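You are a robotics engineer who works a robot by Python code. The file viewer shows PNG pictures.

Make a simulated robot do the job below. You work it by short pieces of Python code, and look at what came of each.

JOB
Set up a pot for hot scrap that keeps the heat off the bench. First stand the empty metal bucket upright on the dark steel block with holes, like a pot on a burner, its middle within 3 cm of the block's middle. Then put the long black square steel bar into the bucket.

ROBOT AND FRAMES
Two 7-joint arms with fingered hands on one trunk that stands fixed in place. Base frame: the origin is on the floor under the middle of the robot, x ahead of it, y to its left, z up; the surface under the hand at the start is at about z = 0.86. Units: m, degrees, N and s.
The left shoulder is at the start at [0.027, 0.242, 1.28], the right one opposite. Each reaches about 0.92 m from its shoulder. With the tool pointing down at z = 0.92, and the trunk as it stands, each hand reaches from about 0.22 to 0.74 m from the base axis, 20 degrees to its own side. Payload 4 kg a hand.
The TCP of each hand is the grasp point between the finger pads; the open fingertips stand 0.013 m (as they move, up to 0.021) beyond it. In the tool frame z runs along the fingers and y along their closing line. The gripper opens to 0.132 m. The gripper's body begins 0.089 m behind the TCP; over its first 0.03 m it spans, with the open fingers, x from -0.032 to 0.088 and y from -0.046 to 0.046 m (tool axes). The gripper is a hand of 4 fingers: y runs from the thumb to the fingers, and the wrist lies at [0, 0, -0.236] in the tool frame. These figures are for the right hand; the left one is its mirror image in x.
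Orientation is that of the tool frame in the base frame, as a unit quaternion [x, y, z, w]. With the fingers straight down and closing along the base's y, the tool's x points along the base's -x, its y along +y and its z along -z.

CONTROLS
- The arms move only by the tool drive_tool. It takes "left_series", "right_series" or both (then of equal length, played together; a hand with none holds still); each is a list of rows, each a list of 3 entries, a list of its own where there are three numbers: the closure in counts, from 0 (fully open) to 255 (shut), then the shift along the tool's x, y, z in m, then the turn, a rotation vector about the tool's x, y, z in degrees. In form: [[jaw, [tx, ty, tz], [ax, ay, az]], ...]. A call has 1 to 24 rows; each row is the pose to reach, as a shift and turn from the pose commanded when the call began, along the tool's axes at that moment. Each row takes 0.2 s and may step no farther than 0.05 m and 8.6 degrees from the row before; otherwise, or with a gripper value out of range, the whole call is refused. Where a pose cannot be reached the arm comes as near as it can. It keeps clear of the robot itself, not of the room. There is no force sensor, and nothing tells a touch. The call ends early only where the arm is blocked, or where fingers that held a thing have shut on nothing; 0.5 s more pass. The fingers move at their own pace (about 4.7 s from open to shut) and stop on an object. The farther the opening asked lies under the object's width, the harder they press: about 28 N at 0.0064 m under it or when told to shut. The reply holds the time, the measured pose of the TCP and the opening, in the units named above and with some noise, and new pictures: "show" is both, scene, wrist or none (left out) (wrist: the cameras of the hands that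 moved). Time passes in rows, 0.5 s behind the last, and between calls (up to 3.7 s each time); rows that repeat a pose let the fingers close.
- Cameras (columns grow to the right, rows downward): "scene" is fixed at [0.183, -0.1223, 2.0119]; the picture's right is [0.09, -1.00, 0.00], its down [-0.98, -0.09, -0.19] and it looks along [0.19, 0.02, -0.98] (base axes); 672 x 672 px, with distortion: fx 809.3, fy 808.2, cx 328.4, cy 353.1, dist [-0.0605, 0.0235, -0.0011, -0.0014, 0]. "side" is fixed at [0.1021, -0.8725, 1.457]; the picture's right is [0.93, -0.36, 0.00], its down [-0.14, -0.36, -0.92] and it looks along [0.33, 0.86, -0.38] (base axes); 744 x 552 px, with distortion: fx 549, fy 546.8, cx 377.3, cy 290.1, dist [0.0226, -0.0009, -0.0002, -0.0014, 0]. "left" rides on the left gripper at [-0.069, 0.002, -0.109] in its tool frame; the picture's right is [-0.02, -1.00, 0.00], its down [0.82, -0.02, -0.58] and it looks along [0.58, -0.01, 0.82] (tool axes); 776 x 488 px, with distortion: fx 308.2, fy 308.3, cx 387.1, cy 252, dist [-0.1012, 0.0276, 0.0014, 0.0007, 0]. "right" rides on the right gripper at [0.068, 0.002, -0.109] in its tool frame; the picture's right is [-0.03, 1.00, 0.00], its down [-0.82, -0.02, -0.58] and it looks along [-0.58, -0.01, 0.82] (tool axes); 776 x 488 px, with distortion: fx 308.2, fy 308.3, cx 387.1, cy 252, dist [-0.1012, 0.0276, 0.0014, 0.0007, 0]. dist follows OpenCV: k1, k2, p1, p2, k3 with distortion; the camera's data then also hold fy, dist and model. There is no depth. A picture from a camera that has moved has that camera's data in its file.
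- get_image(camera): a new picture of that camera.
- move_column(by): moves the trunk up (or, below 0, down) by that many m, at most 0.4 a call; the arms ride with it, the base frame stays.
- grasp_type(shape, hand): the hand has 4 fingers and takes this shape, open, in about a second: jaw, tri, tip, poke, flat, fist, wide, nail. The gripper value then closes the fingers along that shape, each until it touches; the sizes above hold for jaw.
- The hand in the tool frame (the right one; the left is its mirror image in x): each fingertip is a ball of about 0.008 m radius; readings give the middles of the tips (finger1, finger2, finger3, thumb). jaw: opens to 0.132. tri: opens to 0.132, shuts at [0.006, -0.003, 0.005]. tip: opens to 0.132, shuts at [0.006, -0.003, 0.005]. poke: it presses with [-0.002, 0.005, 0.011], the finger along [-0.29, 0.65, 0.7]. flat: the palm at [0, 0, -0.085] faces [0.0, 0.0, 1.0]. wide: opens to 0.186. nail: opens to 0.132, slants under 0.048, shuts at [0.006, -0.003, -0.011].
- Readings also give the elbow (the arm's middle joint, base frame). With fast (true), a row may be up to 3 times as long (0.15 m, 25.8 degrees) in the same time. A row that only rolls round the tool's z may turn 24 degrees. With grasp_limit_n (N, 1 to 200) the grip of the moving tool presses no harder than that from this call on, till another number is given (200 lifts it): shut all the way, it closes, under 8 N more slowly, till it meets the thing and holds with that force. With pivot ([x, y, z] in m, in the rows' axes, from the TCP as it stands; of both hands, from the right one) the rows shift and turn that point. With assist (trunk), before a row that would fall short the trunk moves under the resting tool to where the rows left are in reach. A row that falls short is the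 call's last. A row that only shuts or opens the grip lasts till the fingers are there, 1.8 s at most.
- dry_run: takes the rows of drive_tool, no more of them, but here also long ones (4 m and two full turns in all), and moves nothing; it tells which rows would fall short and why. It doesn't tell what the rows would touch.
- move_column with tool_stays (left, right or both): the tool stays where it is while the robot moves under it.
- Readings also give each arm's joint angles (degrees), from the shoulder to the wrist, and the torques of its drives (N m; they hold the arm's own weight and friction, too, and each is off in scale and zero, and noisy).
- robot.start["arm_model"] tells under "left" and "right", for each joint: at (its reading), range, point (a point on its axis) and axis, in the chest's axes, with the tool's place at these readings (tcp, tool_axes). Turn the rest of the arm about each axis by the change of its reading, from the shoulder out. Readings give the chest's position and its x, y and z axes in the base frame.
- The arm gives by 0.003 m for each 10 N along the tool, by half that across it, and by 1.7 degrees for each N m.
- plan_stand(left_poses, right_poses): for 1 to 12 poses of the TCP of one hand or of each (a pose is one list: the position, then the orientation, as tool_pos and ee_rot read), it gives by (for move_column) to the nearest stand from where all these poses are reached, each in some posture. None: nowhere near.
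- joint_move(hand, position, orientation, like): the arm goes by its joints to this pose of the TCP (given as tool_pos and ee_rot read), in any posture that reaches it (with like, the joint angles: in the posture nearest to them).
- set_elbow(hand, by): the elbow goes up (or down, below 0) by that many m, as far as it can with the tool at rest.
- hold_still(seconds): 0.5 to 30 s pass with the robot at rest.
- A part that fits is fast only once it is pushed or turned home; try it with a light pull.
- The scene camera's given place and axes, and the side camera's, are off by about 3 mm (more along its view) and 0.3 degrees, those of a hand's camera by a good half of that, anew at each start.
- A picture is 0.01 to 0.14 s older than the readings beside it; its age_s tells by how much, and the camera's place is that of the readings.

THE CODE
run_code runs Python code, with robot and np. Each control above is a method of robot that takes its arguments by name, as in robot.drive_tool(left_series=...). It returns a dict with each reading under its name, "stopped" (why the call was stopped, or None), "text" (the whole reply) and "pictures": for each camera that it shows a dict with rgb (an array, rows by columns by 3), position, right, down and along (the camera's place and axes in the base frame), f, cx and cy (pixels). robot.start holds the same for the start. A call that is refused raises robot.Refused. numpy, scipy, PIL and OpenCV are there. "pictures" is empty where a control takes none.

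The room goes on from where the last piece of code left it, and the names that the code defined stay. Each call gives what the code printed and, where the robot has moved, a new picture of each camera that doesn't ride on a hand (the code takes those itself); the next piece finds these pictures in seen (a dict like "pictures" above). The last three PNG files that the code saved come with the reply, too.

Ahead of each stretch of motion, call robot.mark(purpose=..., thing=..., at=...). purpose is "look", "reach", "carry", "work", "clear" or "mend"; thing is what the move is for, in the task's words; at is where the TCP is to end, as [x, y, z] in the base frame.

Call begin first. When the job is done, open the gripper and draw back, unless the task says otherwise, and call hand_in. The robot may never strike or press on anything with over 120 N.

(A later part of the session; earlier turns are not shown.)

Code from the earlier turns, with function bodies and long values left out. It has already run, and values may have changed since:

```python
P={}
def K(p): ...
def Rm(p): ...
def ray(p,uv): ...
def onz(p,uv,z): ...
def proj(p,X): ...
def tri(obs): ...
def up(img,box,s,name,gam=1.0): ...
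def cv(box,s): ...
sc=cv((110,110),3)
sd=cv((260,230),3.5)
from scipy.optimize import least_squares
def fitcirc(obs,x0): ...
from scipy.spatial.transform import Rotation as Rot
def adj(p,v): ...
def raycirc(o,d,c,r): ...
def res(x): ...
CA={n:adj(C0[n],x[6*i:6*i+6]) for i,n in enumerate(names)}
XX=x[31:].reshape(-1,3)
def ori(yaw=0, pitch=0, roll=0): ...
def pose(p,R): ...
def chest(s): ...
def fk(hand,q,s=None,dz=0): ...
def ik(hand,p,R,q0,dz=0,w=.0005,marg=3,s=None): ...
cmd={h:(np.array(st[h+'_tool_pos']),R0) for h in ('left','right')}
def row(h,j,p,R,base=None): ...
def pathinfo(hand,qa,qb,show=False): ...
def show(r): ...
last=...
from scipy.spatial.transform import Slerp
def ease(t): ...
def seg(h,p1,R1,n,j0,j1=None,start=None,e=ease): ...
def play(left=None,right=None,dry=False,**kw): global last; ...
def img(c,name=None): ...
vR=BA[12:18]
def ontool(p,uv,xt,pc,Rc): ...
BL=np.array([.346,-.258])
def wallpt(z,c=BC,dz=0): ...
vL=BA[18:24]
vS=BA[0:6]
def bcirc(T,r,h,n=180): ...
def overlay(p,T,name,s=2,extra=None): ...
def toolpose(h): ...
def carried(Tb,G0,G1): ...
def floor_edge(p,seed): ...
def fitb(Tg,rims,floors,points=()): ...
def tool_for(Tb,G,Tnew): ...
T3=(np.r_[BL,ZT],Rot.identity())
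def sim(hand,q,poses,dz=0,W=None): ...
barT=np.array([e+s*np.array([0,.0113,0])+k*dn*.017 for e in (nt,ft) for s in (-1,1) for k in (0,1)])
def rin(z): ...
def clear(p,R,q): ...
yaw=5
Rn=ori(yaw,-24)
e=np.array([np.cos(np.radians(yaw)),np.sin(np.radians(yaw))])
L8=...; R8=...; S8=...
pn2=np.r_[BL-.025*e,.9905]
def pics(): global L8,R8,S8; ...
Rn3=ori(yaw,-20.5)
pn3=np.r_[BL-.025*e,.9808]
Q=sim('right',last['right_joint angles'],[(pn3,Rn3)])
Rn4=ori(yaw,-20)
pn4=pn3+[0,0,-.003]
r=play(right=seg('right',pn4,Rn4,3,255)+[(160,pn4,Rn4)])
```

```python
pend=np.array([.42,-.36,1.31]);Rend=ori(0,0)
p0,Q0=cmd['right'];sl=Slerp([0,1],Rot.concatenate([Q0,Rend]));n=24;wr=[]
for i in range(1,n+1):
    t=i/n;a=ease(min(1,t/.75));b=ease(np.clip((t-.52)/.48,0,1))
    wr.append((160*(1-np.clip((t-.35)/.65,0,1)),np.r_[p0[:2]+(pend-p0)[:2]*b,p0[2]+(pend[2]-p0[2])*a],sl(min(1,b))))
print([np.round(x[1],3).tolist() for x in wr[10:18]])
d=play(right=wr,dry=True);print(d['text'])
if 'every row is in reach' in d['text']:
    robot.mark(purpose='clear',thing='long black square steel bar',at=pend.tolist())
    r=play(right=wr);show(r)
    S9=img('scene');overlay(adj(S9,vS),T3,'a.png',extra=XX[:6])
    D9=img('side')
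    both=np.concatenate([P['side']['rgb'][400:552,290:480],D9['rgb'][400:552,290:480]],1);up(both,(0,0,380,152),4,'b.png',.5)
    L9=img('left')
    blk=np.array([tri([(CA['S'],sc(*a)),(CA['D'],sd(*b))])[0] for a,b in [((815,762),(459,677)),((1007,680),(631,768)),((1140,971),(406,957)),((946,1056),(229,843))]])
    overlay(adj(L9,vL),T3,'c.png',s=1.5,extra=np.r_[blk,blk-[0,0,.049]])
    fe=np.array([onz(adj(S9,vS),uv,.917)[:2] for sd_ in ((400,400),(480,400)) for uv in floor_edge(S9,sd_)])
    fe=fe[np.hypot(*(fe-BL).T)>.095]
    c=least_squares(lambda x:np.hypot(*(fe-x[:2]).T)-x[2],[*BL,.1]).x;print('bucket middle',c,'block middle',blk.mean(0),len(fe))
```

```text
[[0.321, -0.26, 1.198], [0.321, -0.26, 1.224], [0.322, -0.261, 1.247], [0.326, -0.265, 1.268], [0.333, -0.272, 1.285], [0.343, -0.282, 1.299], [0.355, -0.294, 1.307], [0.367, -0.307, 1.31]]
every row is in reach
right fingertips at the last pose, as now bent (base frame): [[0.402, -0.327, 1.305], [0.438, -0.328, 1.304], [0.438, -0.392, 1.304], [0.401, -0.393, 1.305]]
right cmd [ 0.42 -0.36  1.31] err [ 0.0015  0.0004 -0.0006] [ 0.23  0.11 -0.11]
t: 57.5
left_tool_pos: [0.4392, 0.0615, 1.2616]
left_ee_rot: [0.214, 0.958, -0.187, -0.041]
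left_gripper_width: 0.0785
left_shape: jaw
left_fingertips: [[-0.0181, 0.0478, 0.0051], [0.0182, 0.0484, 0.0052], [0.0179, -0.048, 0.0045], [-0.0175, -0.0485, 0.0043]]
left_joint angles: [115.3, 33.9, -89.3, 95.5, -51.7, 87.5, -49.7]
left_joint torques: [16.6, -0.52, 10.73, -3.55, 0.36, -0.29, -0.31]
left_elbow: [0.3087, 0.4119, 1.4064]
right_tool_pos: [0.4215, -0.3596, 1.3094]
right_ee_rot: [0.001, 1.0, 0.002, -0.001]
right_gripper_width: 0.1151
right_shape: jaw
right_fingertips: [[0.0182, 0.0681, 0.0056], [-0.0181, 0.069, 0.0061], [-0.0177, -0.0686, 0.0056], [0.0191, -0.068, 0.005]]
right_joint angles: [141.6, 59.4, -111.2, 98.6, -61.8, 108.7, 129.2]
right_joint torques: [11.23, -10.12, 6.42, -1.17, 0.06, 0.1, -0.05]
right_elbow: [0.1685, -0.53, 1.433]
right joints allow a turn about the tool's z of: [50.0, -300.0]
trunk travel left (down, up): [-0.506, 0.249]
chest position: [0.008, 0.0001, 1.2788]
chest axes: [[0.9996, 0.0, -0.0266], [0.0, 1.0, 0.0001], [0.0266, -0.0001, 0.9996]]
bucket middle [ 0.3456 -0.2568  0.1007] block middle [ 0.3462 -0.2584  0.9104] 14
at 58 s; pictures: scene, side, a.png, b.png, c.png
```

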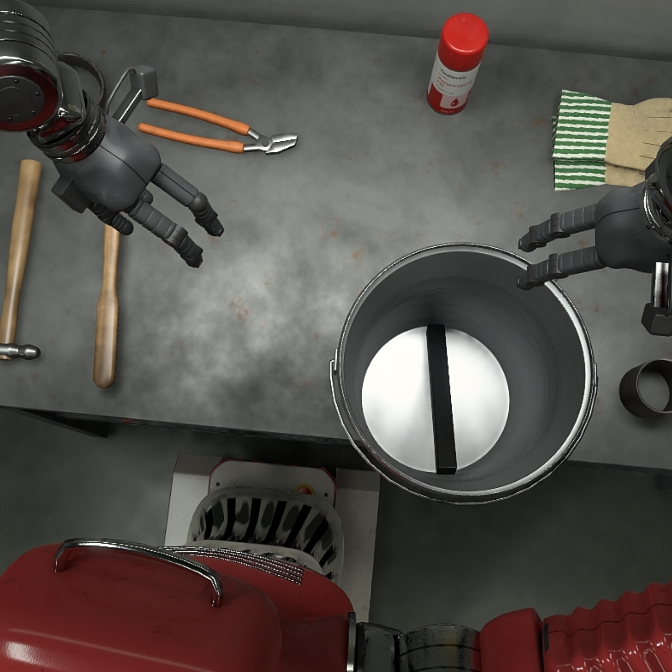

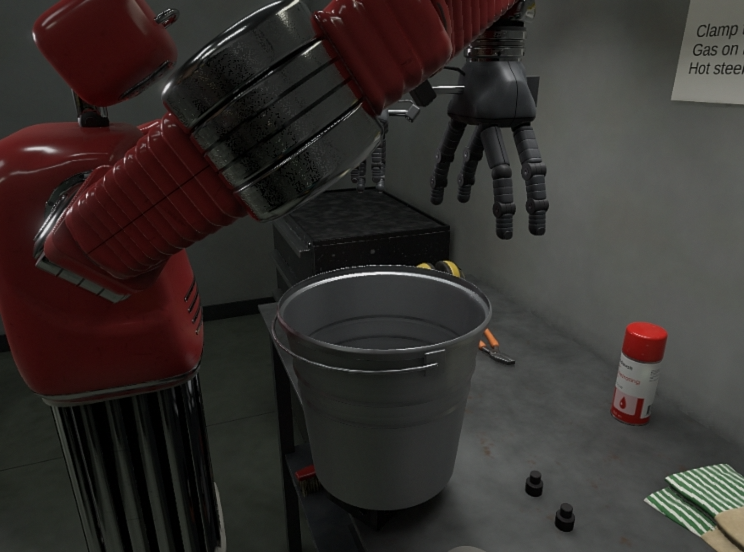

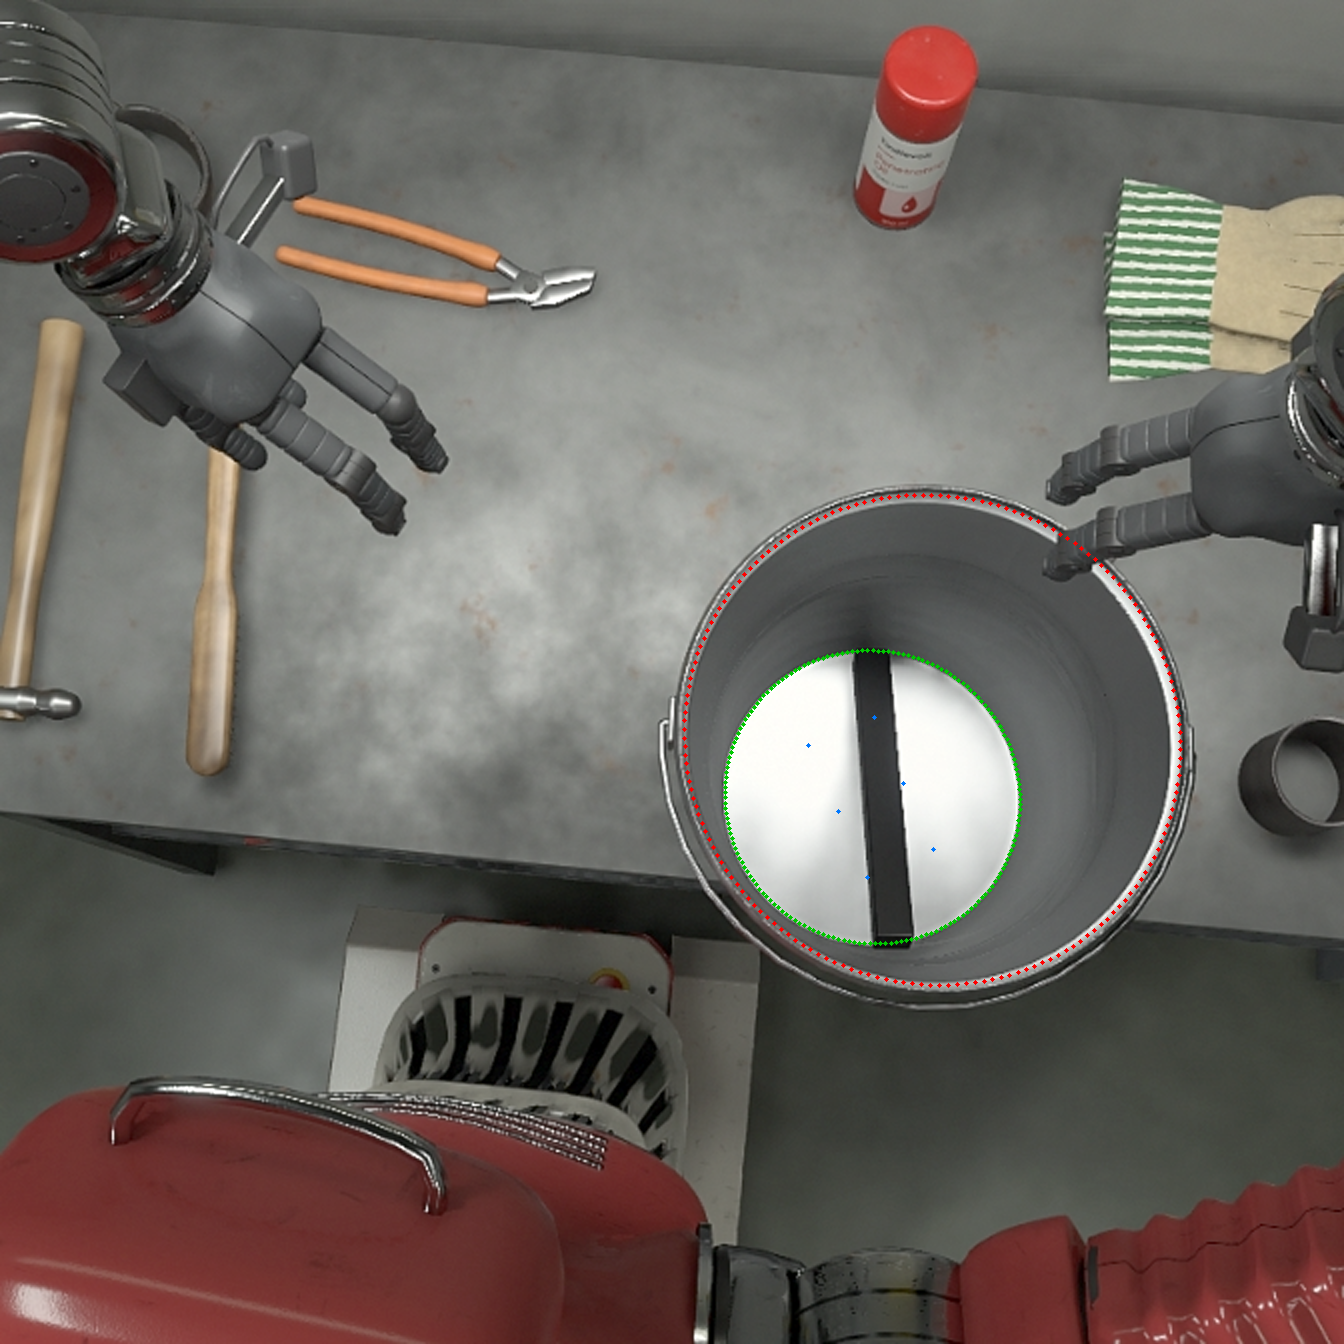

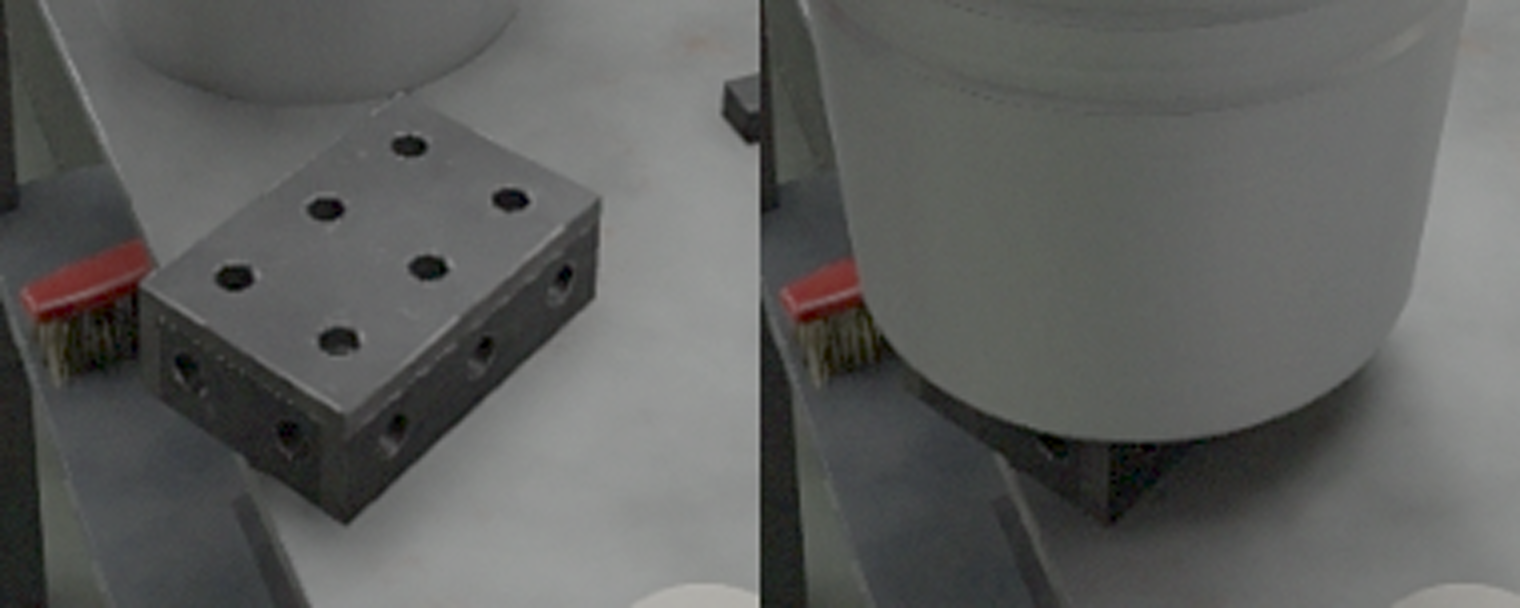

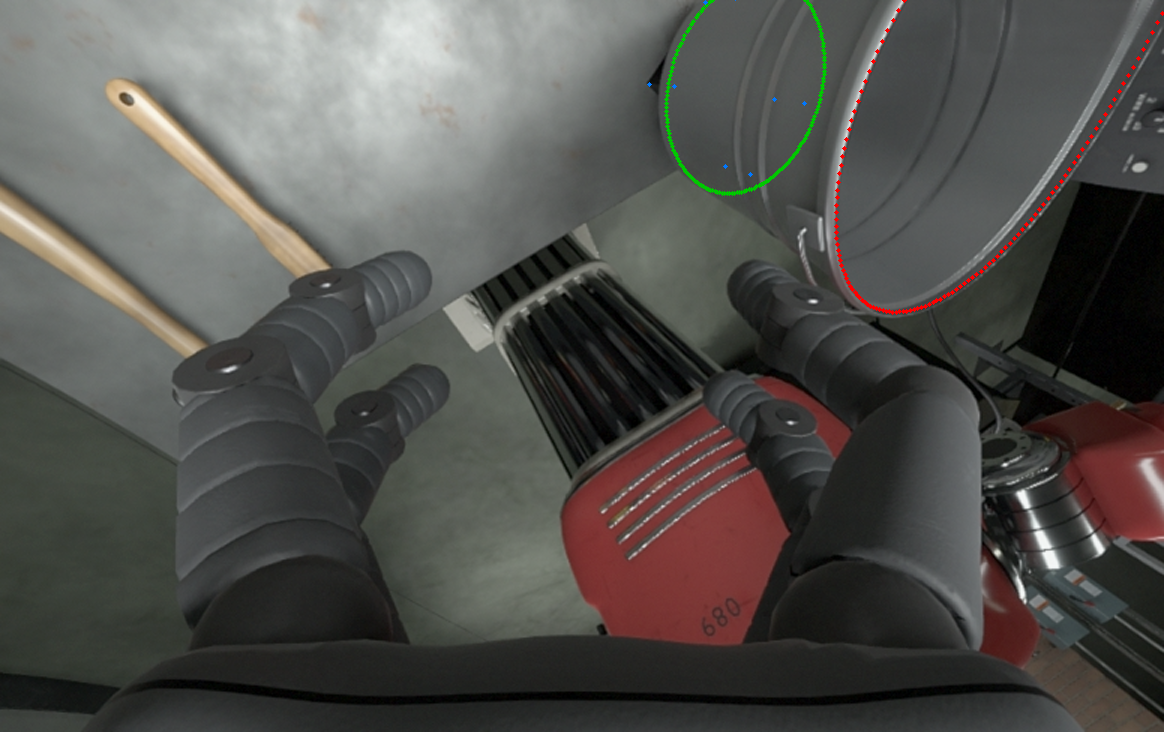

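Request:
hand_in()

```text
Handed in.
```

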